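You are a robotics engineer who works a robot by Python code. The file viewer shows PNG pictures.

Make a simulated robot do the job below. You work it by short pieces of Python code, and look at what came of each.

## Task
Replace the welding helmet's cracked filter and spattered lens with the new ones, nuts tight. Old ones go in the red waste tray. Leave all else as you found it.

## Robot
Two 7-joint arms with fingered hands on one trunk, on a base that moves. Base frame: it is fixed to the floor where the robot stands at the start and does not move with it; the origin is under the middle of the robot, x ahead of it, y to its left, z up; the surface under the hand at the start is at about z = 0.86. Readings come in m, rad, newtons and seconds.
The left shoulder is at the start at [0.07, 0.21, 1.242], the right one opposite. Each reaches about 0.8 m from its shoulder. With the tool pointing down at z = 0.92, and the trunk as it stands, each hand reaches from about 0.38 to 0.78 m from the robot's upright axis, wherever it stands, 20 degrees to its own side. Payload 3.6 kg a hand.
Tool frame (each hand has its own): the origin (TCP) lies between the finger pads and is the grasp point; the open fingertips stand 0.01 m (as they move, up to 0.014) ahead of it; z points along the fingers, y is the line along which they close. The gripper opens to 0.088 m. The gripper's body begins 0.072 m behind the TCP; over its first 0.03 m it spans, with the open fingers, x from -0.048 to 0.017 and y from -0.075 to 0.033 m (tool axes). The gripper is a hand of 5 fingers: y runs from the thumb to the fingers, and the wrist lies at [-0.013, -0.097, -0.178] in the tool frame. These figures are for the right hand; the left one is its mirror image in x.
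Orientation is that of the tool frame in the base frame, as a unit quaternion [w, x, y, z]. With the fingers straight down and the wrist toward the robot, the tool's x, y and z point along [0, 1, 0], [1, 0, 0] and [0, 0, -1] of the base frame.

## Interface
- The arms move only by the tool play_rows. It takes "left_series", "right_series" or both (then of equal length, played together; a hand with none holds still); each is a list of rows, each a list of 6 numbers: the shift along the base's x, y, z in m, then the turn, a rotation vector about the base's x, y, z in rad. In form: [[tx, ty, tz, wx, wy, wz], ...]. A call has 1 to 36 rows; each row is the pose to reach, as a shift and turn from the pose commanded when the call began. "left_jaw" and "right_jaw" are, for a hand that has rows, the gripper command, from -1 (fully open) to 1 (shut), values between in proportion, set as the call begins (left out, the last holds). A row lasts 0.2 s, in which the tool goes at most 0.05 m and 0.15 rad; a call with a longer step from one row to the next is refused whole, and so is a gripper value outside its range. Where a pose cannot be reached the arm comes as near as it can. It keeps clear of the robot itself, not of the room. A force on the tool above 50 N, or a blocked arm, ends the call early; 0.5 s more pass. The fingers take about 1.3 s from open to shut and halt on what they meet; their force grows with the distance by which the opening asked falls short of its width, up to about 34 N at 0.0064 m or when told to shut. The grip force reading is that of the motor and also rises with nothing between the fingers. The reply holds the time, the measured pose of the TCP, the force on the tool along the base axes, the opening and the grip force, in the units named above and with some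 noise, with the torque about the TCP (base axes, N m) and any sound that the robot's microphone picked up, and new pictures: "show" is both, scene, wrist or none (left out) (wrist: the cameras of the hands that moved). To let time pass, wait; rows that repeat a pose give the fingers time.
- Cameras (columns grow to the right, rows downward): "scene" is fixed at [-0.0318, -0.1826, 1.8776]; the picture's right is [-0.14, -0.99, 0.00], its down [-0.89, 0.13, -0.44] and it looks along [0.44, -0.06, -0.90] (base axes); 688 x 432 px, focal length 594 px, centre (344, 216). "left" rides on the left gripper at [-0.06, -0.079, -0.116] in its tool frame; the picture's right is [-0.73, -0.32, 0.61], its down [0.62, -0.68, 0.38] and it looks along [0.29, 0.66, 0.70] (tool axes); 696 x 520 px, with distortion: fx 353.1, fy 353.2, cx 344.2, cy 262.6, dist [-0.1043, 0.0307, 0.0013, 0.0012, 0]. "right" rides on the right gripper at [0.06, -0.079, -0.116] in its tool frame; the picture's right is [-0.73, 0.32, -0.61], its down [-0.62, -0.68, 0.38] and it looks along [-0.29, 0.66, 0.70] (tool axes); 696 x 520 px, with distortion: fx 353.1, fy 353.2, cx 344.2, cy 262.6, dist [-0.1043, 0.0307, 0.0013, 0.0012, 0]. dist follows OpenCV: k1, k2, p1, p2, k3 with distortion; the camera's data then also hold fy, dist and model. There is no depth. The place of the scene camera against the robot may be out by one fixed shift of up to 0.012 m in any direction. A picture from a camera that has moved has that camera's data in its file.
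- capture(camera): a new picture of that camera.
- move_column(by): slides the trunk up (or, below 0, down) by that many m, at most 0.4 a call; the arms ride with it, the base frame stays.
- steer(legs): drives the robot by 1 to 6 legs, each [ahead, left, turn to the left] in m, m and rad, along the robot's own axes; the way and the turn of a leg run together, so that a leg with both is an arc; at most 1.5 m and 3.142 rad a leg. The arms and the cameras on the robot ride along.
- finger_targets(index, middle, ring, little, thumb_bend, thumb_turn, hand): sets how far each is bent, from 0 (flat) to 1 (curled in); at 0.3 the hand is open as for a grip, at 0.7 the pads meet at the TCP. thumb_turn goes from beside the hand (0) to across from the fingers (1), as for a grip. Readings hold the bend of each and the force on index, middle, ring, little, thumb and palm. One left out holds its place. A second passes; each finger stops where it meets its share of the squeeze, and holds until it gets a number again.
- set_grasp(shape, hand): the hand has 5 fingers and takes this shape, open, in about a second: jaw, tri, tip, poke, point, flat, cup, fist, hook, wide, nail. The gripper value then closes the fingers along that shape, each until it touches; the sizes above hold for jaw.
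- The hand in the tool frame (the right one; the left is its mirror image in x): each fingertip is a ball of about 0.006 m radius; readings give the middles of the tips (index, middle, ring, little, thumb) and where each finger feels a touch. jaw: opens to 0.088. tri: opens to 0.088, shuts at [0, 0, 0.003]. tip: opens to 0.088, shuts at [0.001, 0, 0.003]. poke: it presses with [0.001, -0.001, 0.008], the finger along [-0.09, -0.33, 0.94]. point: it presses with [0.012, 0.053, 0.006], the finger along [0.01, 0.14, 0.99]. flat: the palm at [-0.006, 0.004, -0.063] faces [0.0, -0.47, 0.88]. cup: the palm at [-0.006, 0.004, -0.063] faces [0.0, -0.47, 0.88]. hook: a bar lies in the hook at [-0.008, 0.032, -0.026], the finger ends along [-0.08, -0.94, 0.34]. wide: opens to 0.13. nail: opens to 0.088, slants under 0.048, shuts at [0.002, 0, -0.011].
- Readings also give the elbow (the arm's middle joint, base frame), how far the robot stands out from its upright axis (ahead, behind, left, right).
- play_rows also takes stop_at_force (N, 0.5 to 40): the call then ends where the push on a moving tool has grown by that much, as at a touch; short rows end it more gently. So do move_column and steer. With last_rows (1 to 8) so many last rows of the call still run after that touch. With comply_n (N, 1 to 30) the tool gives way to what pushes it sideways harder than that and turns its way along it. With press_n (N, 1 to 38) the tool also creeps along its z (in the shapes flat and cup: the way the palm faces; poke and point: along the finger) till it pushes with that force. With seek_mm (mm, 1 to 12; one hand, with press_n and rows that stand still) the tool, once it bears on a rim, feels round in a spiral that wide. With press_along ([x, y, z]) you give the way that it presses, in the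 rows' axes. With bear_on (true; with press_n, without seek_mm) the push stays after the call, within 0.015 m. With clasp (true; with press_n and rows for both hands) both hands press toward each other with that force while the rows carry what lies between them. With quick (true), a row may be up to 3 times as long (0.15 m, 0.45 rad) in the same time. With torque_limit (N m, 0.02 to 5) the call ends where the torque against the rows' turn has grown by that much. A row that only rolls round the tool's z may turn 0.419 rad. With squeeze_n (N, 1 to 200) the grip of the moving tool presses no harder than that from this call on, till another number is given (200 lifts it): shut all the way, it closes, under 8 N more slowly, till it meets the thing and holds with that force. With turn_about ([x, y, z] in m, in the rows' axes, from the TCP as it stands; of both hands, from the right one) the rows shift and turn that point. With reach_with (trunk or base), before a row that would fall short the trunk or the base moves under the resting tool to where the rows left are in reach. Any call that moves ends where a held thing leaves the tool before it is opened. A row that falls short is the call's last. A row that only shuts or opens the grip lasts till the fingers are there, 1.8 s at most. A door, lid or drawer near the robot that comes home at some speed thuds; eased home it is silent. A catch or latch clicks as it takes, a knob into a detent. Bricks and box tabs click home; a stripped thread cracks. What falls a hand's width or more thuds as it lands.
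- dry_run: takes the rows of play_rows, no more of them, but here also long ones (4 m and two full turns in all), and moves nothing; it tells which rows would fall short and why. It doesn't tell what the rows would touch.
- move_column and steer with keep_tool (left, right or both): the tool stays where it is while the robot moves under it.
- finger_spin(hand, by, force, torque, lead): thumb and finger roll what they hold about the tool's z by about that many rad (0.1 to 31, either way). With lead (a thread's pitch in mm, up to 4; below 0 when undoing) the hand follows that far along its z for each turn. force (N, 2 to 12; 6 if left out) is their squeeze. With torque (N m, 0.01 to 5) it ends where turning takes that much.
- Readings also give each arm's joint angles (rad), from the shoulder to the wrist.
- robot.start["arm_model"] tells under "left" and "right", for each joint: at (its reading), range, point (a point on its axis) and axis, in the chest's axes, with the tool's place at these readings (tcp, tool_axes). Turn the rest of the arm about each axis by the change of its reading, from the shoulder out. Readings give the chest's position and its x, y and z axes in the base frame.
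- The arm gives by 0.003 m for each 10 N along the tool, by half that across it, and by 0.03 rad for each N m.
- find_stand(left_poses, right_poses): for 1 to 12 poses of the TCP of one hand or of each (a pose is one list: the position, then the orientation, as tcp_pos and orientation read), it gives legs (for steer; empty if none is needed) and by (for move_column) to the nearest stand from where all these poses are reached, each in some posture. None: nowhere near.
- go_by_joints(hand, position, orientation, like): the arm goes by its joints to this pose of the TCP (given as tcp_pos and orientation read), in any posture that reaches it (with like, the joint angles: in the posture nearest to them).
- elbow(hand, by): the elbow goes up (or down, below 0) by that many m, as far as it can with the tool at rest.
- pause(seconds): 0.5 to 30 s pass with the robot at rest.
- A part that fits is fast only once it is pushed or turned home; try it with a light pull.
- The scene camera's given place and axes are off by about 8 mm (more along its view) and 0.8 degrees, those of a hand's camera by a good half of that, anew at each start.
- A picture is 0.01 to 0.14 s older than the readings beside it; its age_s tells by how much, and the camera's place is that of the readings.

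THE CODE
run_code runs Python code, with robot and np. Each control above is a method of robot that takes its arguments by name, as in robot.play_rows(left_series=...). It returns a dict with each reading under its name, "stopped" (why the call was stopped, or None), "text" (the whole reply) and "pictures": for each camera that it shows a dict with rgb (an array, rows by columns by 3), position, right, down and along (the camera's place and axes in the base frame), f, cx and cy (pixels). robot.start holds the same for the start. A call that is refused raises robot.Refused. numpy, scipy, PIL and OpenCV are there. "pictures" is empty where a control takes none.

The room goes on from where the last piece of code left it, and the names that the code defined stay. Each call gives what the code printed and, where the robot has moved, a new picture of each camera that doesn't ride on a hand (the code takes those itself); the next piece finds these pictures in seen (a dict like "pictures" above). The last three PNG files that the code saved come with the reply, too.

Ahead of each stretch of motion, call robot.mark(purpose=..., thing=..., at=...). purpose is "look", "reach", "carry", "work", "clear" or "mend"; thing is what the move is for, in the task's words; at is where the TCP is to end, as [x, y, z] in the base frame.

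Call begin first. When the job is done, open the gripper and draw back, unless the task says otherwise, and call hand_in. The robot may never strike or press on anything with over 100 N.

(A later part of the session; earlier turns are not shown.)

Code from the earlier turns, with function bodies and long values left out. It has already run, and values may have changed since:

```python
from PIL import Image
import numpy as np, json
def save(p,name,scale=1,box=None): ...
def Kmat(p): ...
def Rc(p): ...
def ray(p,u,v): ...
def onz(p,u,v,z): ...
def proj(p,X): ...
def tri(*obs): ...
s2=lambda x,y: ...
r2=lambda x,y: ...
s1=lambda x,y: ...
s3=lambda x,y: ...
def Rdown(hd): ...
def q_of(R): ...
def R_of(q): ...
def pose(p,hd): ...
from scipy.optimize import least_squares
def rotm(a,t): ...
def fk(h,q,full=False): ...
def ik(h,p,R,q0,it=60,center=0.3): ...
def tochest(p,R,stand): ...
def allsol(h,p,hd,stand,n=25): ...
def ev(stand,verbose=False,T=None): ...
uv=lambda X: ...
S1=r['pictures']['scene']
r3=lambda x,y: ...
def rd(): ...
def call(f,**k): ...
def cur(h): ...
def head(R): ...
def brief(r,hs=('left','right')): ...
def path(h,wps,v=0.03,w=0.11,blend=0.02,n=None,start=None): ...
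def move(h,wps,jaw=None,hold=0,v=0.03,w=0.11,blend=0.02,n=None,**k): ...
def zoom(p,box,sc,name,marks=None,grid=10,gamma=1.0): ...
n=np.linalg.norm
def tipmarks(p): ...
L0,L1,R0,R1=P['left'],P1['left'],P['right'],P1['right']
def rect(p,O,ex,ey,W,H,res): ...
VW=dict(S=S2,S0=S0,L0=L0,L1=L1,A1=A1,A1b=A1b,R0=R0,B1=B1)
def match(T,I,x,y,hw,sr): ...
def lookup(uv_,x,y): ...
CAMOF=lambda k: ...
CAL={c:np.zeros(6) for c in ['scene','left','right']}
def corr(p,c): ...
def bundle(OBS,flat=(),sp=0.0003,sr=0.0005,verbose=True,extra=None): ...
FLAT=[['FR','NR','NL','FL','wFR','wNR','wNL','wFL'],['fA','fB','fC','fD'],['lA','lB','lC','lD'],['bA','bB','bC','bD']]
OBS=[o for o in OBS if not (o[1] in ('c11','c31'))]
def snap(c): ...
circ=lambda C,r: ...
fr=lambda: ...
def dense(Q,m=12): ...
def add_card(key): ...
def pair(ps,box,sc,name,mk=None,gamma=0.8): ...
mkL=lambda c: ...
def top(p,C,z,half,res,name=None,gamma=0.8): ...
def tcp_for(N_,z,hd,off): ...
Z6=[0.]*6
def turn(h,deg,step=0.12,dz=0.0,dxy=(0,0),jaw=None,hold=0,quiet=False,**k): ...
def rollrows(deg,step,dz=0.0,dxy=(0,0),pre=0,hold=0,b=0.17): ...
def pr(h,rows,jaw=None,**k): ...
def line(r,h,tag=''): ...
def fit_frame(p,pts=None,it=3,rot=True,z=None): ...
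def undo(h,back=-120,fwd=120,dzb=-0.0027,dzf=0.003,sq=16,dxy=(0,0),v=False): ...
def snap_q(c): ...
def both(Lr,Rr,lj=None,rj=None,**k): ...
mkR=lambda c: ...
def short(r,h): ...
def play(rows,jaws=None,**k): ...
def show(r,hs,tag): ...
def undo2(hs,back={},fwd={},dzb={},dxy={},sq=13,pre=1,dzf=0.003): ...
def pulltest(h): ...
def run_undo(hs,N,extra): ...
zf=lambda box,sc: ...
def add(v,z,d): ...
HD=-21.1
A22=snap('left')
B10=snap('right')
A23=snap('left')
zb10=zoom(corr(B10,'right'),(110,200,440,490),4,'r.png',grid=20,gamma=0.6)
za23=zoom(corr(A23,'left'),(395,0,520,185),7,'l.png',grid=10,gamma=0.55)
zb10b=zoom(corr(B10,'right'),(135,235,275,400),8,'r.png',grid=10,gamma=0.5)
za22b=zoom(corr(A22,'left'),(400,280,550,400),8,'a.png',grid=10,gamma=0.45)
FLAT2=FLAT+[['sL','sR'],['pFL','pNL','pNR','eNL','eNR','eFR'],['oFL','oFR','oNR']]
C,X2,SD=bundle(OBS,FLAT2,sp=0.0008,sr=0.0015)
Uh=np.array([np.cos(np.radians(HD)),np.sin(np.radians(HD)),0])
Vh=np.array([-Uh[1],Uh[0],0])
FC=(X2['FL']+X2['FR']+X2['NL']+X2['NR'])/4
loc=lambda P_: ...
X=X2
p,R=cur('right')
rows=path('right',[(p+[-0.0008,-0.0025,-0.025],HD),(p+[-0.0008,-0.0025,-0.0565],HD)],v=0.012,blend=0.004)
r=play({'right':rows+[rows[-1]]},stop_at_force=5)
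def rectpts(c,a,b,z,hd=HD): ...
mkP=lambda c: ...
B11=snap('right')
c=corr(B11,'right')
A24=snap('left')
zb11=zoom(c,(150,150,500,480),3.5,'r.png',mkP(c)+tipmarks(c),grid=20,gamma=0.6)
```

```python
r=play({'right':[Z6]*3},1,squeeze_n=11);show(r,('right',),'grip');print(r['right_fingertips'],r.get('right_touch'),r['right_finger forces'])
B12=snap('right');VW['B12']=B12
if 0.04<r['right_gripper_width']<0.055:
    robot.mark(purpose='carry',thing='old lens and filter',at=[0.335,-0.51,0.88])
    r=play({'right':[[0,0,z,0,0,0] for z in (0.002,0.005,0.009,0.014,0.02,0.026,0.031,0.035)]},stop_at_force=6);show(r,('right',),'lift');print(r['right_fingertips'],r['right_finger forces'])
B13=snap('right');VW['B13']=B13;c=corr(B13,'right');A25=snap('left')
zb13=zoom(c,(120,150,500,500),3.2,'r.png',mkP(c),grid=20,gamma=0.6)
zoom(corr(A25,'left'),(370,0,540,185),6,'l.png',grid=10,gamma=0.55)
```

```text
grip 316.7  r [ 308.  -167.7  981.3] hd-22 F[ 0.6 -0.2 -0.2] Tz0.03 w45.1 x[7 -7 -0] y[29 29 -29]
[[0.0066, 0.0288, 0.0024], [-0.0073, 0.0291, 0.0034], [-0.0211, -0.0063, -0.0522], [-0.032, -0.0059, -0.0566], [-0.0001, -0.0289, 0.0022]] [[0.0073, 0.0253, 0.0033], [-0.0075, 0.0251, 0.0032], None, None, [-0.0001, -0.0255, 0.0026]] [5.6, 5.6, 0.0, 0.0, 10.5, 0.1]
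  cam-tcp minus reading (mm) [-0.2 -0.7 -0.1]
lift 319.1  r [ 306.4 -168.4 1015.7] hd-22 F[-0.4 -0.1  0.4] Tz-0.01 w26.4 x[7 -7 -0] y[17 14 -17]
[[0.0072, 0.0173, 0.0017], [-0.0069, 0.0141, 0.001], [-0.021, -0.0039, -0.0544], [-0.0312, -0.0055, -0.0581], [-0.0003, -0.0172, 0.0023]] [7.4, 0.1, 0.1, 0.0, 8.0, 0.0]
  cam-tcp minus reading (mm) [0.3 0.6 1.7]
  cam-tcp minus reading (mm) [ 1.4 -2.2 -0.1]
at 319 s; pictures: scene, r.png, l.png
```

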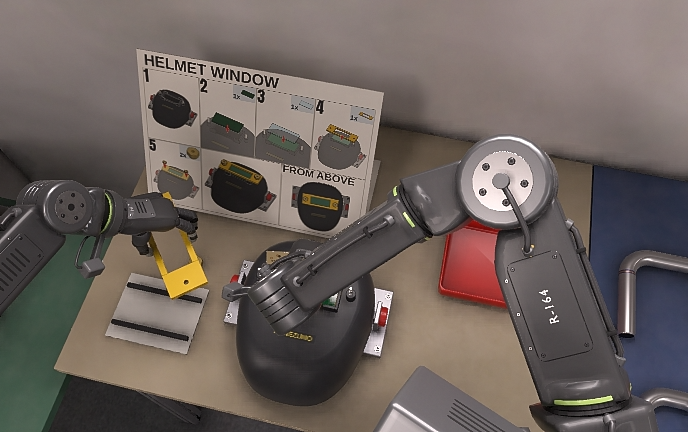

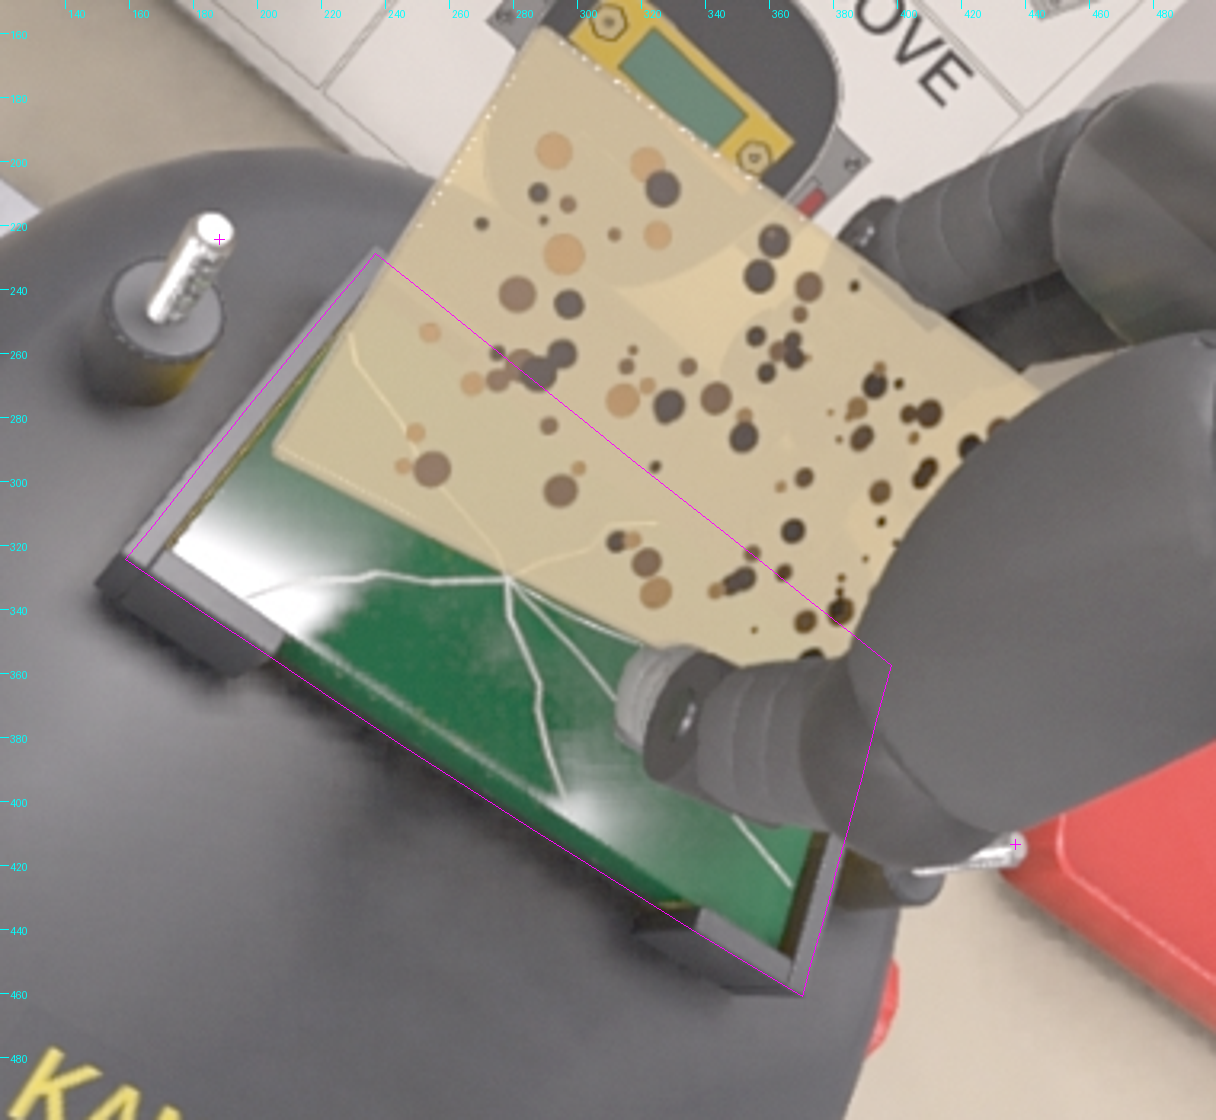

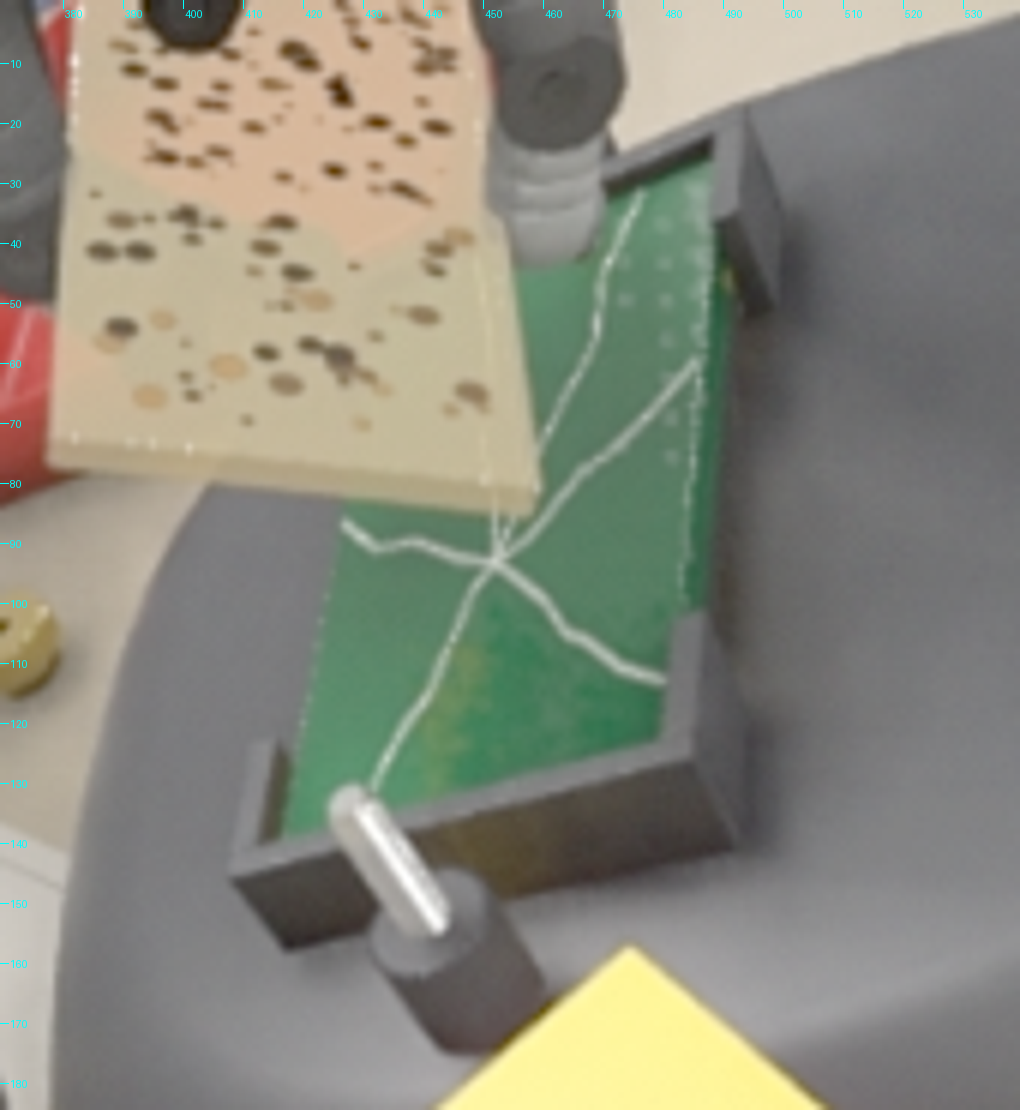

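```python
def topuv(p,Cc,z,hu,hv,res,gamma=0.8):
    im,_=rect(p,np.array([Cc[0],Cc[1],z])+hu*Uh+hv*Vh,-Vh,-Uh,2*hv,2*hu,res)
    return (255*(im/255.)**gamma).astype(np.uint8)
TC=np.array([0.34,-0.515,0])
ims=[topuv(corr(p,c),TC,z,0.11,0.13,0.0005) for p,c,z in [(S1,'scene',0.888),(R1,'right',0.888),(R0,'right',0.888),(R0,'right',0.863)]]
Image.fromarray(np.vstack([np.hstack(ims[:2]),np.hstack(ims[2:])])).save('a.png')
```

```text
at 319 s; pictures: a.png
```

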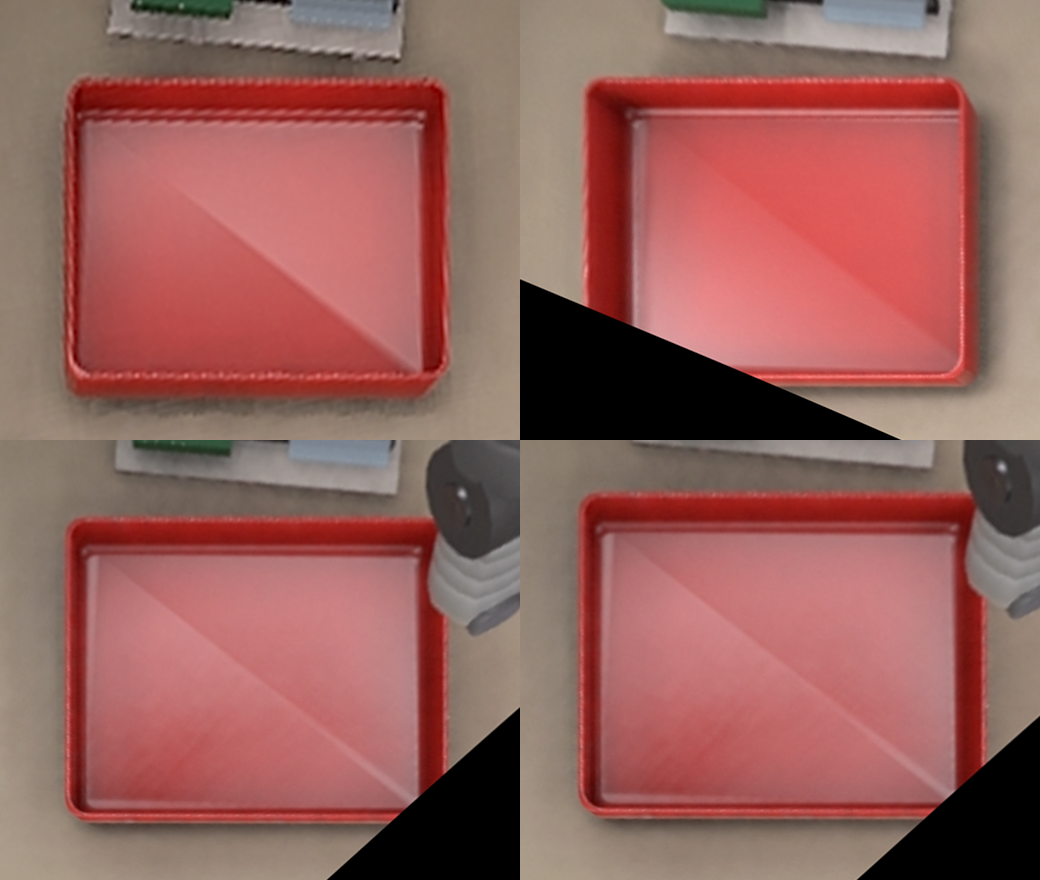

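```python
TC=TC-0.004*Uh+0.0015*Vh
robot.mark(purpose='carry',thing='old lens',at=[0.341,-0.501,0.872])
p,R=cur('right');T1=TC+0.012*Vh
rows=path('right',[(p+[0,0,0.03],HD),((T1[0],T1[1]+0.04,1.03),55),((T1[0],T1[1],0.95),68.9),((T1[0],T1[1],0.885),68.9)],v=0.025,w=0.09,blend=0.025)
print(len(rows),robot.dry_run(right_series=rows)['text'])
r=play({'right':rows+[rows[-1]]});show(r,('right',),'go')
B14=snap('right');VW['B14']=B14;save(B14,'r.png',1.5)
A26=snap('left');VW['A26']=A26
za26=zoom(corr(A26,'left'),(395,0,520,185),7,'l.png',grid=10,gamma=0.55)
```

```text
29 every row is in reach
right fingertips at the last pose, as now bent (base frame): [[0.341, -0.483, 0.884], [0.353, -0.491, 0.885], [0.359, -0.513, 0.941], [0.368, -0.517, 0.945], [0.335, -0.517, 0.884]]
go 325.8  r [ 342.1 -502.2  886.5] hd69 F[-1.2 -0.4  5.6] Tz-0.04 w16.8 x[8 -8 2] y[12 10 -8]
  cam-tcp minus reading (mm) [0.2 2.8 2.3]
  cam-tcp minus reading (mm) [ 1.3  0.4 -0.8]
at 326 s; pictures: scene, r.png, l.png
```

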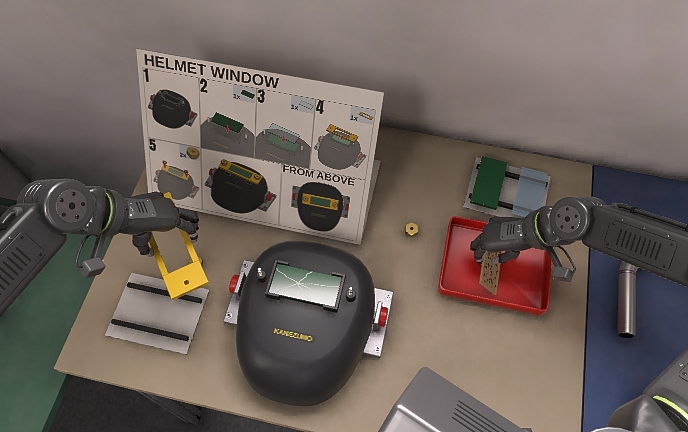

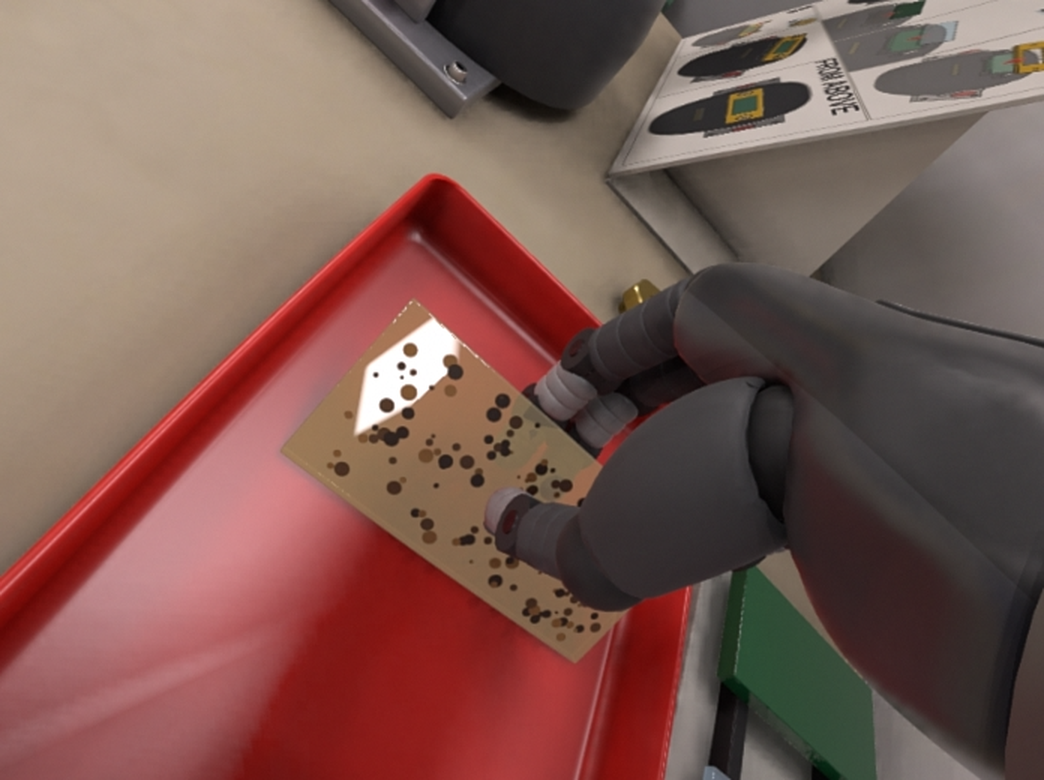

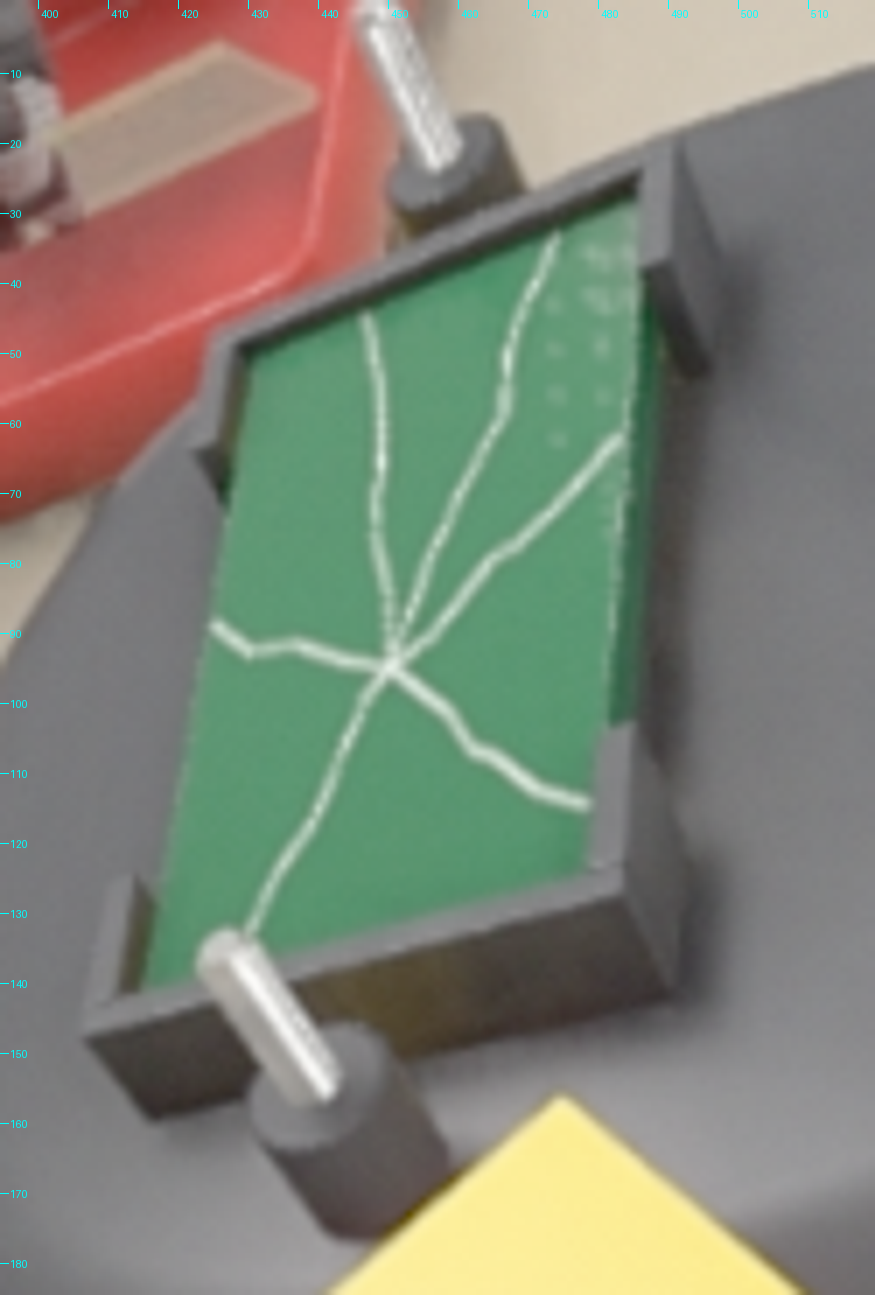

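```python
robot.mark(purpose='clear',thing='old lens',at=[0.342,-0.502,0.93])
r=play({'right':[[0,0,0,0,0,0.],[0,0,-0.003,0,0,0],[0,0,-0.006,0,0,0],[0,0,-0.006,0,0,0]]},-0.8);show(r,('right',),'open');print(r['text'][-300:])
B15=snap('right');VW['B15']=B15;save(B15,'r.png',1.5)
```

```text
open 328.5  r [ 342.1 -502.6  881.1] hd69 F[ 0.8  0.2 -0.3] Tz0.00 w79.7 x[8 -6 0] y[45 45 -46]
urn about the tool's z of: [0.175, -2.443]
trunk travel left (down, up): [-0.775, 0.165]
robot x, y, heading: [-0.1146, -0.2249, 0.007]
stands out: [0.556, 0.267, 0.548, 0.554]
chest position: [-0.1125, -0.2286, 1.2397]
chest axes: [[1.0, 0.0064, -0.0026], [-0.0064, 1.0, 0.0001], [0.0026, 0.0, 1.0]]
  cam-tcp minus reading (mm) [ 0.1  3.3 -0.7]
at 328 s; pictures: scene, r.png
```

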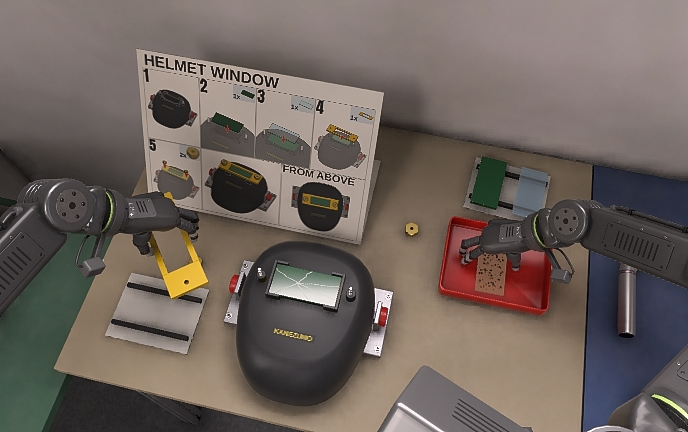

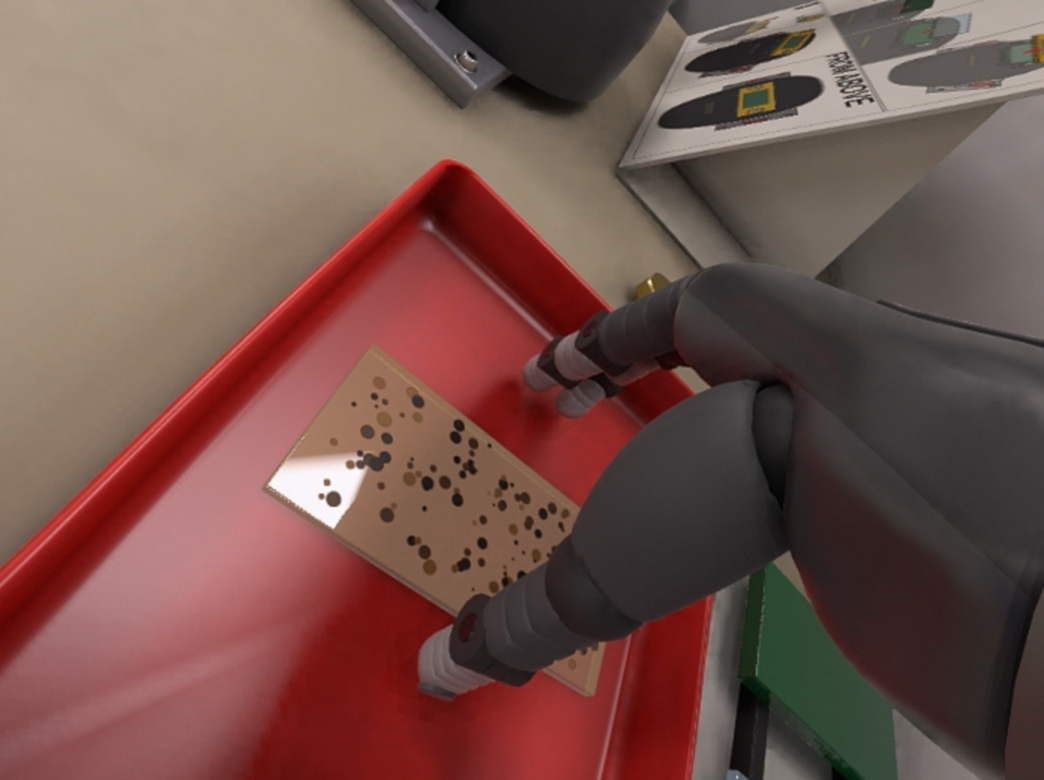

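```python
print(r['text'])
VW['A24']=A24;VW['A25']=A25
z24=zf((370,0),6)
add('A24',z24,dict(pFL=(232,879),pNL=(694,758),gNL=(738,846),sL=(350,803),eNL=(706,612),oFL=(266,845),oFR=(368,284),eFR=(330,372),kC=(493,562)))
add('A25',z24,dict(pFL=(232,878),pNL=(694,757),gNL=(738,846),sL=(350,803),eNL=(706,612),pNR=(747,103),eNR=(738,214),kC=(496,561),k1=(344,522),k2=(695,362)))
add('A26',za26,dict(pFL=(86,1037),pNL=(622,897),pNR=(682,136),eNR=(671,262),eFR=(196,450),eNL=(635,722),gNL=(672,1000),sL=(222,952),kC=(391,666),k1=(213,623),k2=(621,436)))
add('B13',zb13,dict(pFL=(377,246),pNL=(125,553),pNR=(805,995),sL=(211,228),gNL=(96,584),kC=(508,578),k2=(566,800)))
add('B11',zb11,dict(pFL=(416,136),pNL=(106,510),pNR=(967,1098),sL=(237,66),gNL=(62,556),eNL=(301,650),oFL=(424,182),kC=(595,562)))
add('B10',zb10,dict(kC=(610,585)))
for v in ['A24','A25','A26','B11','B13','B14','B15']:add_card(v)
OBS=[o for o in OBS if o[1] not in('c29',)]
C,X2,SD=bundle(OBS,FLAT2,sp=0.0008,sr=0.0015)
for k in X2:
    if k[0] in 'kopeg':print(k,loc(X2[k]),(SD[k]*1000).round(1))
```

```text
time: 328.5
left_tcp_pos: [0.3831, 0.029, 1.042]
left_orientation: [0.001, 0.988, 0.157, -0.002]
left_force: [-0.5, -0.2, -0.5]
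left_wrist_torque: [-0.02, 0.02, 0.0]
left_gripper_width: 0.0533
left_gripper_force: 12.0
left_shape: tri
left_bend: [0.46, 0.46, 1.0, 1.0, 0.46, 0.99]
left_finger forces: [5.2, 6.3, 0.0, 0.0, 11.4, 0.0]
left_fingertips: [[-0.0087, 0.0321, 0.0048], [0.0074, 0.0324, 0.0028], [0.0216, -0.004, -0.0551], [0.0304, -0.0045, -0.0593], [0.0002, -0.0339, 0.003]]
left_touch: [[-0.0077, 0.0293, 0.0045], [0.0074, 0.0286, 0.002], -, -, [0.0004, -0.0292, 0.0029]]
left_joint angles: [1.838, 1.138, -1.977, 1.723, 2.166, -0.935, -0.918]
left_elbow: [0.1043, 0.2517, 1.2649]
right_tcp_pos: [0.3421, -0.5026, 0.8811]
right_orientation: [0.0, 0.181, 0.984, -0.001]
right_force: [0.8, 0.2, -0.3]
right_wrist_torque: [-0.01, 0.01, 0.0]
right_gripper_width: 0.0797
right_gripper_force: 0.1
right_shape: tri
right_bend: [0.34, 0.34, 0.95, 0.96, 0.34, 0.98]
right_finger forces: [0.0, 0.0, 0.0, 0.1, 0.1, 0.0]
right_fingertips: [[0.0077, 0.0448, 0.0045], [-0.0059, 0.0448, 0.003], [-0.0211, -0.0065, -0.0471], [-0.0301, -0.007, -0.0521], [0.0001, -0.0463, 0.0023]]
right_joint angles: [1.515, 1.176, -2.091, 1.728, 2.133, -0.569, -1.112]
right_elbow: [0.0973, -0.7115, 1.2155]
right joints allow a turn about the tool's z of: [0.175, -2.443]
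trunk travel left (down, up): [-0.775, 0.165]
robot x, y, heading: [-0.1146, -0.2249, 0.007]
stands out: [0.556, 0.267, 0.548, 0.554]
chest position: [-0.1125, -0.2286, 1.2397]
chest axes: [[1.0, 0.0064, -0.0026], [-0.0064, 1.0, 0.0001], [0.0026, 0.0, 1.0]]
A24 ['c10', 'c12', 'c13', 'c15', 'c22', 'c23', 'c26', 'c28', 'c4', 'c7']
A25 ['c10', 'c12', 'c13', 'c15', 'c22', 'c23', 'c26', 'c28', 'c4', 'c7']
A26 ['c10', 'c12', 'c13', 'c15', 'c22', 'c23', 'c26', 'c28', 'c4', 'c7']
B11 ['c10', 'c12', 'c13', 'c14', 'c17', 'c18', 'c21', 'c22', 'c23', 'c28', 'c7']
B13 ['c10', 'c14', 'c17', 'c18', 'c21', 'c22', 'c23', 'c28', 'c29', 'c7']
B14 ['c12', 'c13', 'c15', 'c28', 'c29', 'c9']
B15 ['c12', 'c13', 'c14', 'c15', 'c18', 'c28', 'c9']
A11 3 med 0.4 max 0.4 wFL [ 0.3  0.6  0.2 -0.4  0.   0.2]
A14 5 med 0.46 max 1.2 sL [-0.4 -0.5  0.3  0.9  0.1  0.1]
A15 7 med 0.07 max 0.2 c14 [-0.3 -0.1 -0.5  0.3 -0.5 -0.4]
A19 19 med 0.2 max 1.0 wNR [-0.2 -0.2  0.6 -0.6  0.2  0.2]
A1b 29 med 0.26 max 0.8 wNR [ 0.3 -0.   0.   0.4 -0.9 -1.3]
A2 20 med 0.24 max 2.9 wFR [-1.4  0.1 -2.1  0.1 -0.4 -1.3]
A22 15 med 0.19 max 0.7 c10 [-0.7 -0.   0.4 -0.9 -0.9  0.8]
A23 21 med 0.28 max 1.2 oNR [ 0.2  0.6 -0.4 -0.1  0.6  0.7]
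A24 19 med 0.2 max 0.6 kC [ 0.3  0.2 -0.3 -0.6  0.6  0. ]
A25 20 med 0.13 max 1.0 k2 [ 0.2  0.3 -0.  -0.2  0.6  0.1]
A26 21 med 0.15 max 1.1 k2 [ 0.4 -0.3  0.7  0.4  0.2  0.2]
A7 3 med 0.38 max 0.4 wNL [ 0.   0.1 -0.3 -0.   0.3 -0.1]
B1 37 med 0.17 max 0.8 NR [ 0.7 -0.1 -0.2 -0.3  0.1  1. ]
B10 21 med 0.18 max 1.9 c10 [ 0.5 -0.4  1.   1.4  0.2 -1. ]
B11 19 med 0.44 max 0.7 c28 [ 0.   0.4  0.2  0.9  0.4 -2.1]
B13 16 med 0.38 max 2.5 c10 [0.  0.7 0.5 0.6 0.3 0.8]
B14 5 med 0.15 max 0.3 c13 [ 0.4  0.6  0.5 -0.8  0.4  0.4]
B15 7 med 0.23 max 0.6 c14 [ 0.5 -0.1 -0.6  0.2  0.4 -0.4]
B2 15 med 0.22 max 0.8 c7 [-0.1 -0.2 -0.  -1.1  0.5  0.3]
B5 2 med 0.08 max 0.1 NR [-0.9 -0.2 -0.2  0.1 -0.5 -0. ]
B7 3 med 0.2 max 0.2 sR [-0.  -0.7 -0.1  0.4 -0.1  0.1]
B8 3 med 0.17 max 0.2 c12 [-0.5 -0.5 -0.5  0.6 -0.4 -0.2]
L0 17 med 0.11 max 3.2 c14 [ 0.2 -0.3  0.1  0.1 -0.1  1.4]
L1 13 med 0.18 max 0.9 c13 [ 0.6 -0.3  0.4  0.3  0.5 -1. ]
R0 18 med 0.2 max 0.7 fC [-0.4  0.4 -0.1 -1.4 -0.4  0.8]
R1 11 med 0.21 max 0.4 lD [-0.3  0.2 -0.2 -0.4 -0.7 -0.2]
S0 46 med 0.18 max 0.5 NR [ 0.   0.1  0.   0.2 -0.1  0. ]
scene [ 2.4  6.4  1.3 20.5 -4.1  1.9] sd [1.9 2.7 3.2 2.7 2.2 2. ]
left [ -4.3   0.8 -11.   -3.9   6.8  -8. ] sd [2.  1.3 2.3 1.3 1.2 1.1]
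right [-2.4  2.1  5.4  4.8  4.1 -2.6] sd [2.  1.3 2.3 1.4 1.1 1.1]
eFR [ 29.9 -36.6 982.3] [0.4 0.5 3.3]
eNL [-29.9  36.3 982.3] [0.3 0.4 3.3]
eNR [-30.  -35.9 982.1] [0.4 0.4 3.3]
gNL [-29.7  58.5 966.3] [0.3 0.4 3.3]
k1 [ 22.9  -2.6 982.1] [ 14.8 146.2  99.3]
k2 [-25.   -9.1 982.6] [0.4 0.6 3.4]
kC [ -0.3  12.8 980. ] [0.3 0.4 3.3]
oFL [ 25.7  54.2 982.4] [0.4 0.4 3.3]
oFR [ 26.  -54.2 982.5] [0.4 0.6 3.3]
oNR [-26.3 -54.3 982.6] [0.4 0.5 3.3]
pFL [ 30.4  58.2 982.3] [0.3 0.3 3.3]
pNL [-29.7  58.2 982. ] [0.3 0.4 3.3]
pNR [-29.9 -58.9 982.2] [0.4 0.4 3.3]
at 328 s; pictures: none, as the robot has not moved
```

```python
CAL.update(C);X=X2
def refine(p,cam,obs,sp=0.001,sr=0.0015,v=True):
    """obs: list of (3D point,(u,v)); returns the picture with its pose fitted"""
    Q=np.array([o[0] for o in obs]);uvs=np.array([o[1] for o in obs])
    f=lambda d:np.r_[(proj(corr(p,CAL[cam]+d),Q)-uvs).ravel()/0.4,d[:3]/sp,d[3:]/sr]
    s=least_squares(f,np.zeros(6),loss='soft_l1',f_scale=2,x_scale=0.001)
    q=corr(p,CAL[cam]+s.x);q['d']=s.x;q['shift']=q['position']-corr(p,cam)['position']
    if v:print('  refine',len(obs),'pts, res',n(proj(q,Q)-uvs,axis=1).round(1),'shift mm',(q['shift']*1000).round(1),'rot',(s.x[3:]*1000).round(1))
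    return q
def refv(key): return refine(VW[key],CAMOF(key),[(X[o[1]],o[2:4]) for o in OBS if o[0]==key and o[1] in X and o[1] not in('k1','k2')])
a24,b11=refv('A24'),refv('B11')
for nm,qa,qb,i in [('index',(247,621),(720,368),0),('middle',(265,550),(800,440),1),('thumb',(826,382),(535,965),4)]:
    Pt,e=tri((a24,*z24(*qa)),(b11,*zb11(*qb)))
    pred=B11['tcpc']+b11['shift']+B11['Rt']@B11['tips'][i]
    print(nm,loc(Pt),e,'predicted',loc(pred))
b11['tcp']=B11['tcpc']+b11['shift']
W=b11['tcp']+B11['tips']@B11['Rt'].T
def balls(p,W,rad=0.006):
    M=[]
    for w in W:
        a=np.cross(w-p['position'],[0,0,1]);a/=n(a);b=np.cross(w-p['position'],a);b/=n(b)
        M.append(proj(p,[w+rad*(np.cos(t)*a+np.sin(t)*b) for t in np.linspace(0,2*np.pi,25)]))
    return M
zoom(a24,(370,0,540,150),7,'l.png',balls(a24,W[[0,1,4]]),grid=10,gamma=0.55)
b12=refine(B12,'right',[(X[o[1]],o[2:4]) for o in OBS if o[0]=='B11' and o[1][0]=='c'])
zoom(b12,(230,200,420,440),5,'r.png',[proj(b12,dense(rectpts(FC,0.051,0.108,z)[2:4])) for z in (0.9825,0.9797,0.9727)],grid=20,gamma=0.6)
```

```text
refine 19 pts, res [0.4 0.1 0.2 0.2 0.2 0.3 0.2 0.2 0.6 0.4 0.1 0.  0.2 0.2 0.1 0.1 0.2 0.  0.1] shift mm [-0.3  0.4 -0.1] rot [-0.5  0.6  0. ]
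  refine 19 pts, res [0.5 0.5 0.1 0.4 0.5 0.6 0.3 0.5 0.6 0.3 0.2 0.4 0.3 0.6 0.1 0.4 0.4 0.7 0.6] shift mm [-0.3 -0.3 -0.3] rot [ 0.9  0.4 -2.1]
index [ 37.4   8.2 980.1] [0.0001, 0.0001] predicted [ 39.5   7.7 977.8]
middle [ 38.4  -8.2 978.3] [0.0003, 0.0003] predicted [ 39.8  -8.5 977.5]
thumb [-41.8  -0.  979.8] [0.0002, 0.0002] predicted [-41.3  -1.3 978.6]
  refine 11 pts, res [0.6 0.3 0.2 0.5 0.1 0.6 0.1 0.4 0.4 0.6 0.6] shift mm [-0.5 -0.1  0.3] rot [-0.3  0.3 -1.9]
at 328 s; pictures: l.png, r.png
```

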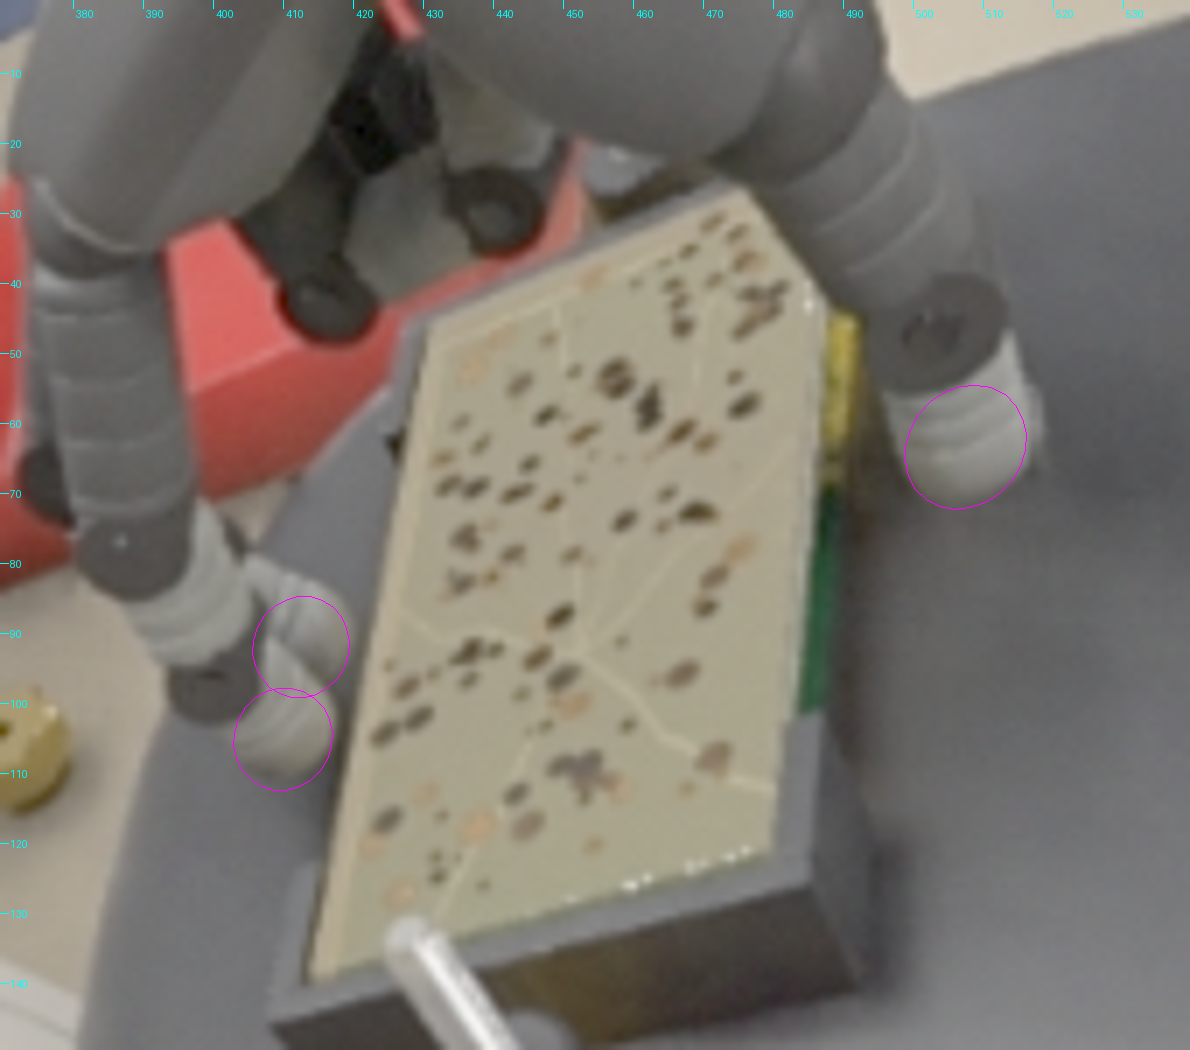

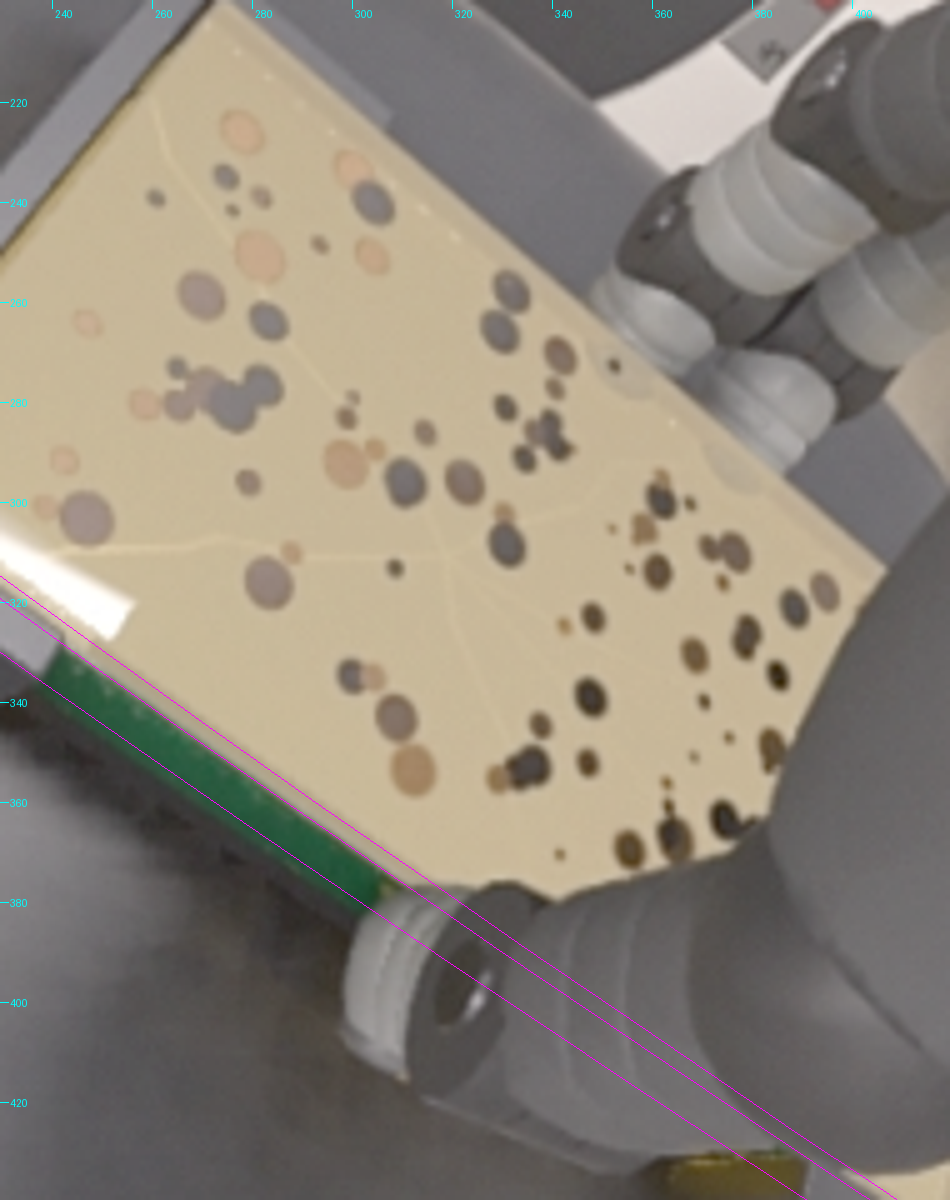

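```python
robot.mark(purpose='reach',thing='old filter',at=[0.308,-0.168,0.9775])
p,R=cur('right')
rows=path('right',[(p+[0,0,0.08],68.9),((p[0],p[1]+0.04,1.03),50),((FC[0],FC[1],1.05),HD),((FC[0],FC[1],1.005),HD)],v=0.032,w=0.11,blend=0.025)
print(len(rows),robot.dry_run(right_series=rows)['text'])
r=play({'right':rows+[rows[-1]]},-0.5);show(r,('right',),'go');print(r['right_joint angles'])
B16=snap('right');VW['B16']=B16;c=corr(B16,'right')
zb16=zoom(c,(140,170,480,490),3.5,'r.png',mkP(c),grid=20,gamma=0.6)
```

```text
24 every row is in reach
right fingertips at the last pose, as now bent (base frame): [[0.352, -0.176, 1.0], [0.346, -0.19, 1.001], [0.294, -0.184, 1.051], [0.29, -0.192, 1.056], [0.264, -0.15, 1.002]]
go 333.9  r [ 307.1 -168.4 1003.6] hd-21 F[ 0.  -0.3  0.3] Tz-0.01 w65.8 x[8 -6 0] y[38 39 -40]
[1.96, -0.072, -2.066, 1.918, 1.29, -1.41, 2.391]
  cam-tcp minus reading (mm) [ 1.9  2.1 -1.1]
at 334 s; pictures: scene, r.png
```

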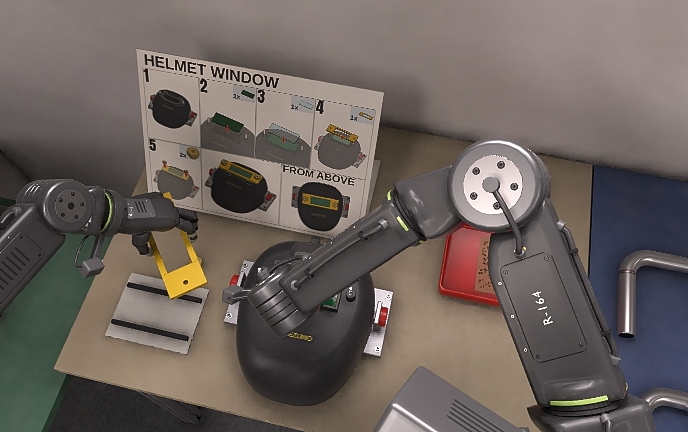

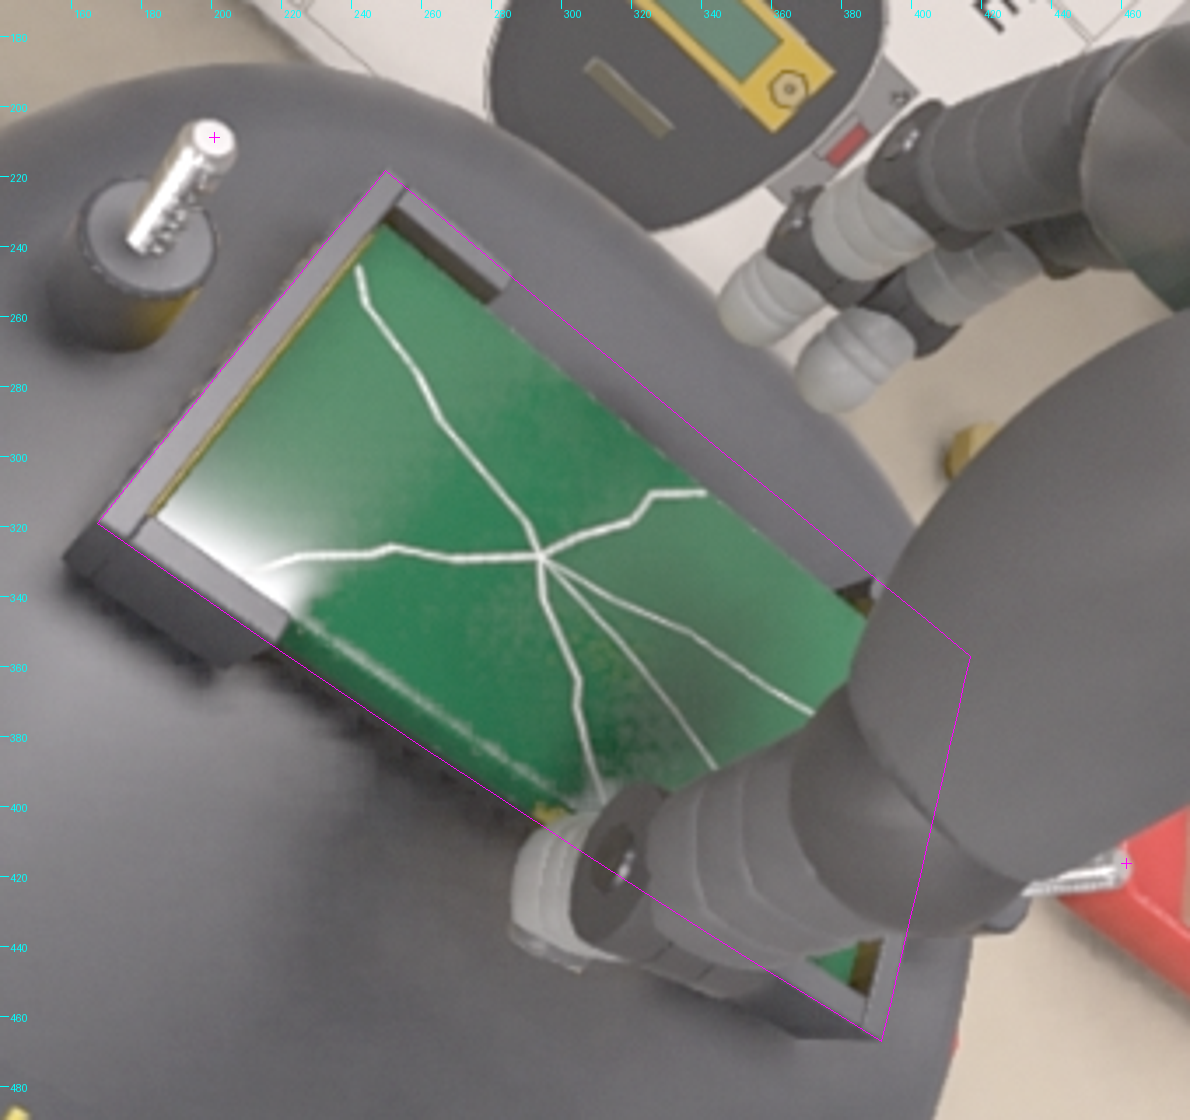

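```python
rows=[[-0.0008*min(1,z/0.012),-0.0018*min(1,z/0.012),-z,0,0,0] for z in (0.004,0.009,0.014,0.018,0.021,0.023,0.0245,0.0255)]
r=play({'right':rows+[rows[-1]]},stop_at_force=2.5);show(r,('right',),'down');print(r['right_finger forces'])
B17=snap('right');VW['B17']=B17
def card_obs(key):
    k0=len(OBS);add_card(key);o=[(X[o[1]],o[2:4]) for o in OBS[k0:]];return o
b17=refine(B17,'right',card_obs('B17'));print('true tcp',B17['tcpc']+b17['shift'],loc(B17['tcpc']+b17['shift']))
A27=snap('left');VW['A27']=A27;a27=refine(A27,'left',card_obs('A27'))
zoom(a27,(370,0,540,150),6,'l.png',mkP(a27),grid=10,gamma=0.55)
zoom(b17,(150,150,500,480),3,'r.png',mkP(b17),grid=20,gamma=0.6)
```

```text
down 335.9  r [ 305.5 -169.1  976.6] hd-21 F[ 1.1 -0.1  0.6] Tz0.03 w65.8 x[8 -6 0] y[38 39 -40]
[0.0, 0.0, 0.0, 0.0, 0.1, 0.0]
  cam-tcp minus reading (mm) [2.8 1.5 1.5]
B17 ['c10', 'c12', 'c13', 'c14', 'c17', 'c18', 'c21', 'c22', 'c23', 'c28', 'c7']
  refine 11 pts, res [0.3 0.2 0.2 0.2 0.5 0.2 0.2 0.2 0.  0.2 0.1] shift mm [-0.9 -0.6 -0.5] rot [-0.7 -0.7  0.6]
true tcp [ 0.3074 -0.1682  0.9776] [ -0.6  -0.3 977.6]
  cam-tcp minus reading (mm) [ 0.9  0.4 -1.9]
A27 ['c10', 'c12', 'c13', 'c15', 'c22', 'c23', 'c26', 'c28', 'c4', 'c7']
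  refine 10 pts, res [1.3 0.2 0.5 0.4 0.  0.2 0.2 0.2 0.2 0.7] shift mm [-0.1 -1.4  0.3] rot [ 1.2  0.7 -0.8]
at 336 s; pictures: scene, l.png, r.png
```

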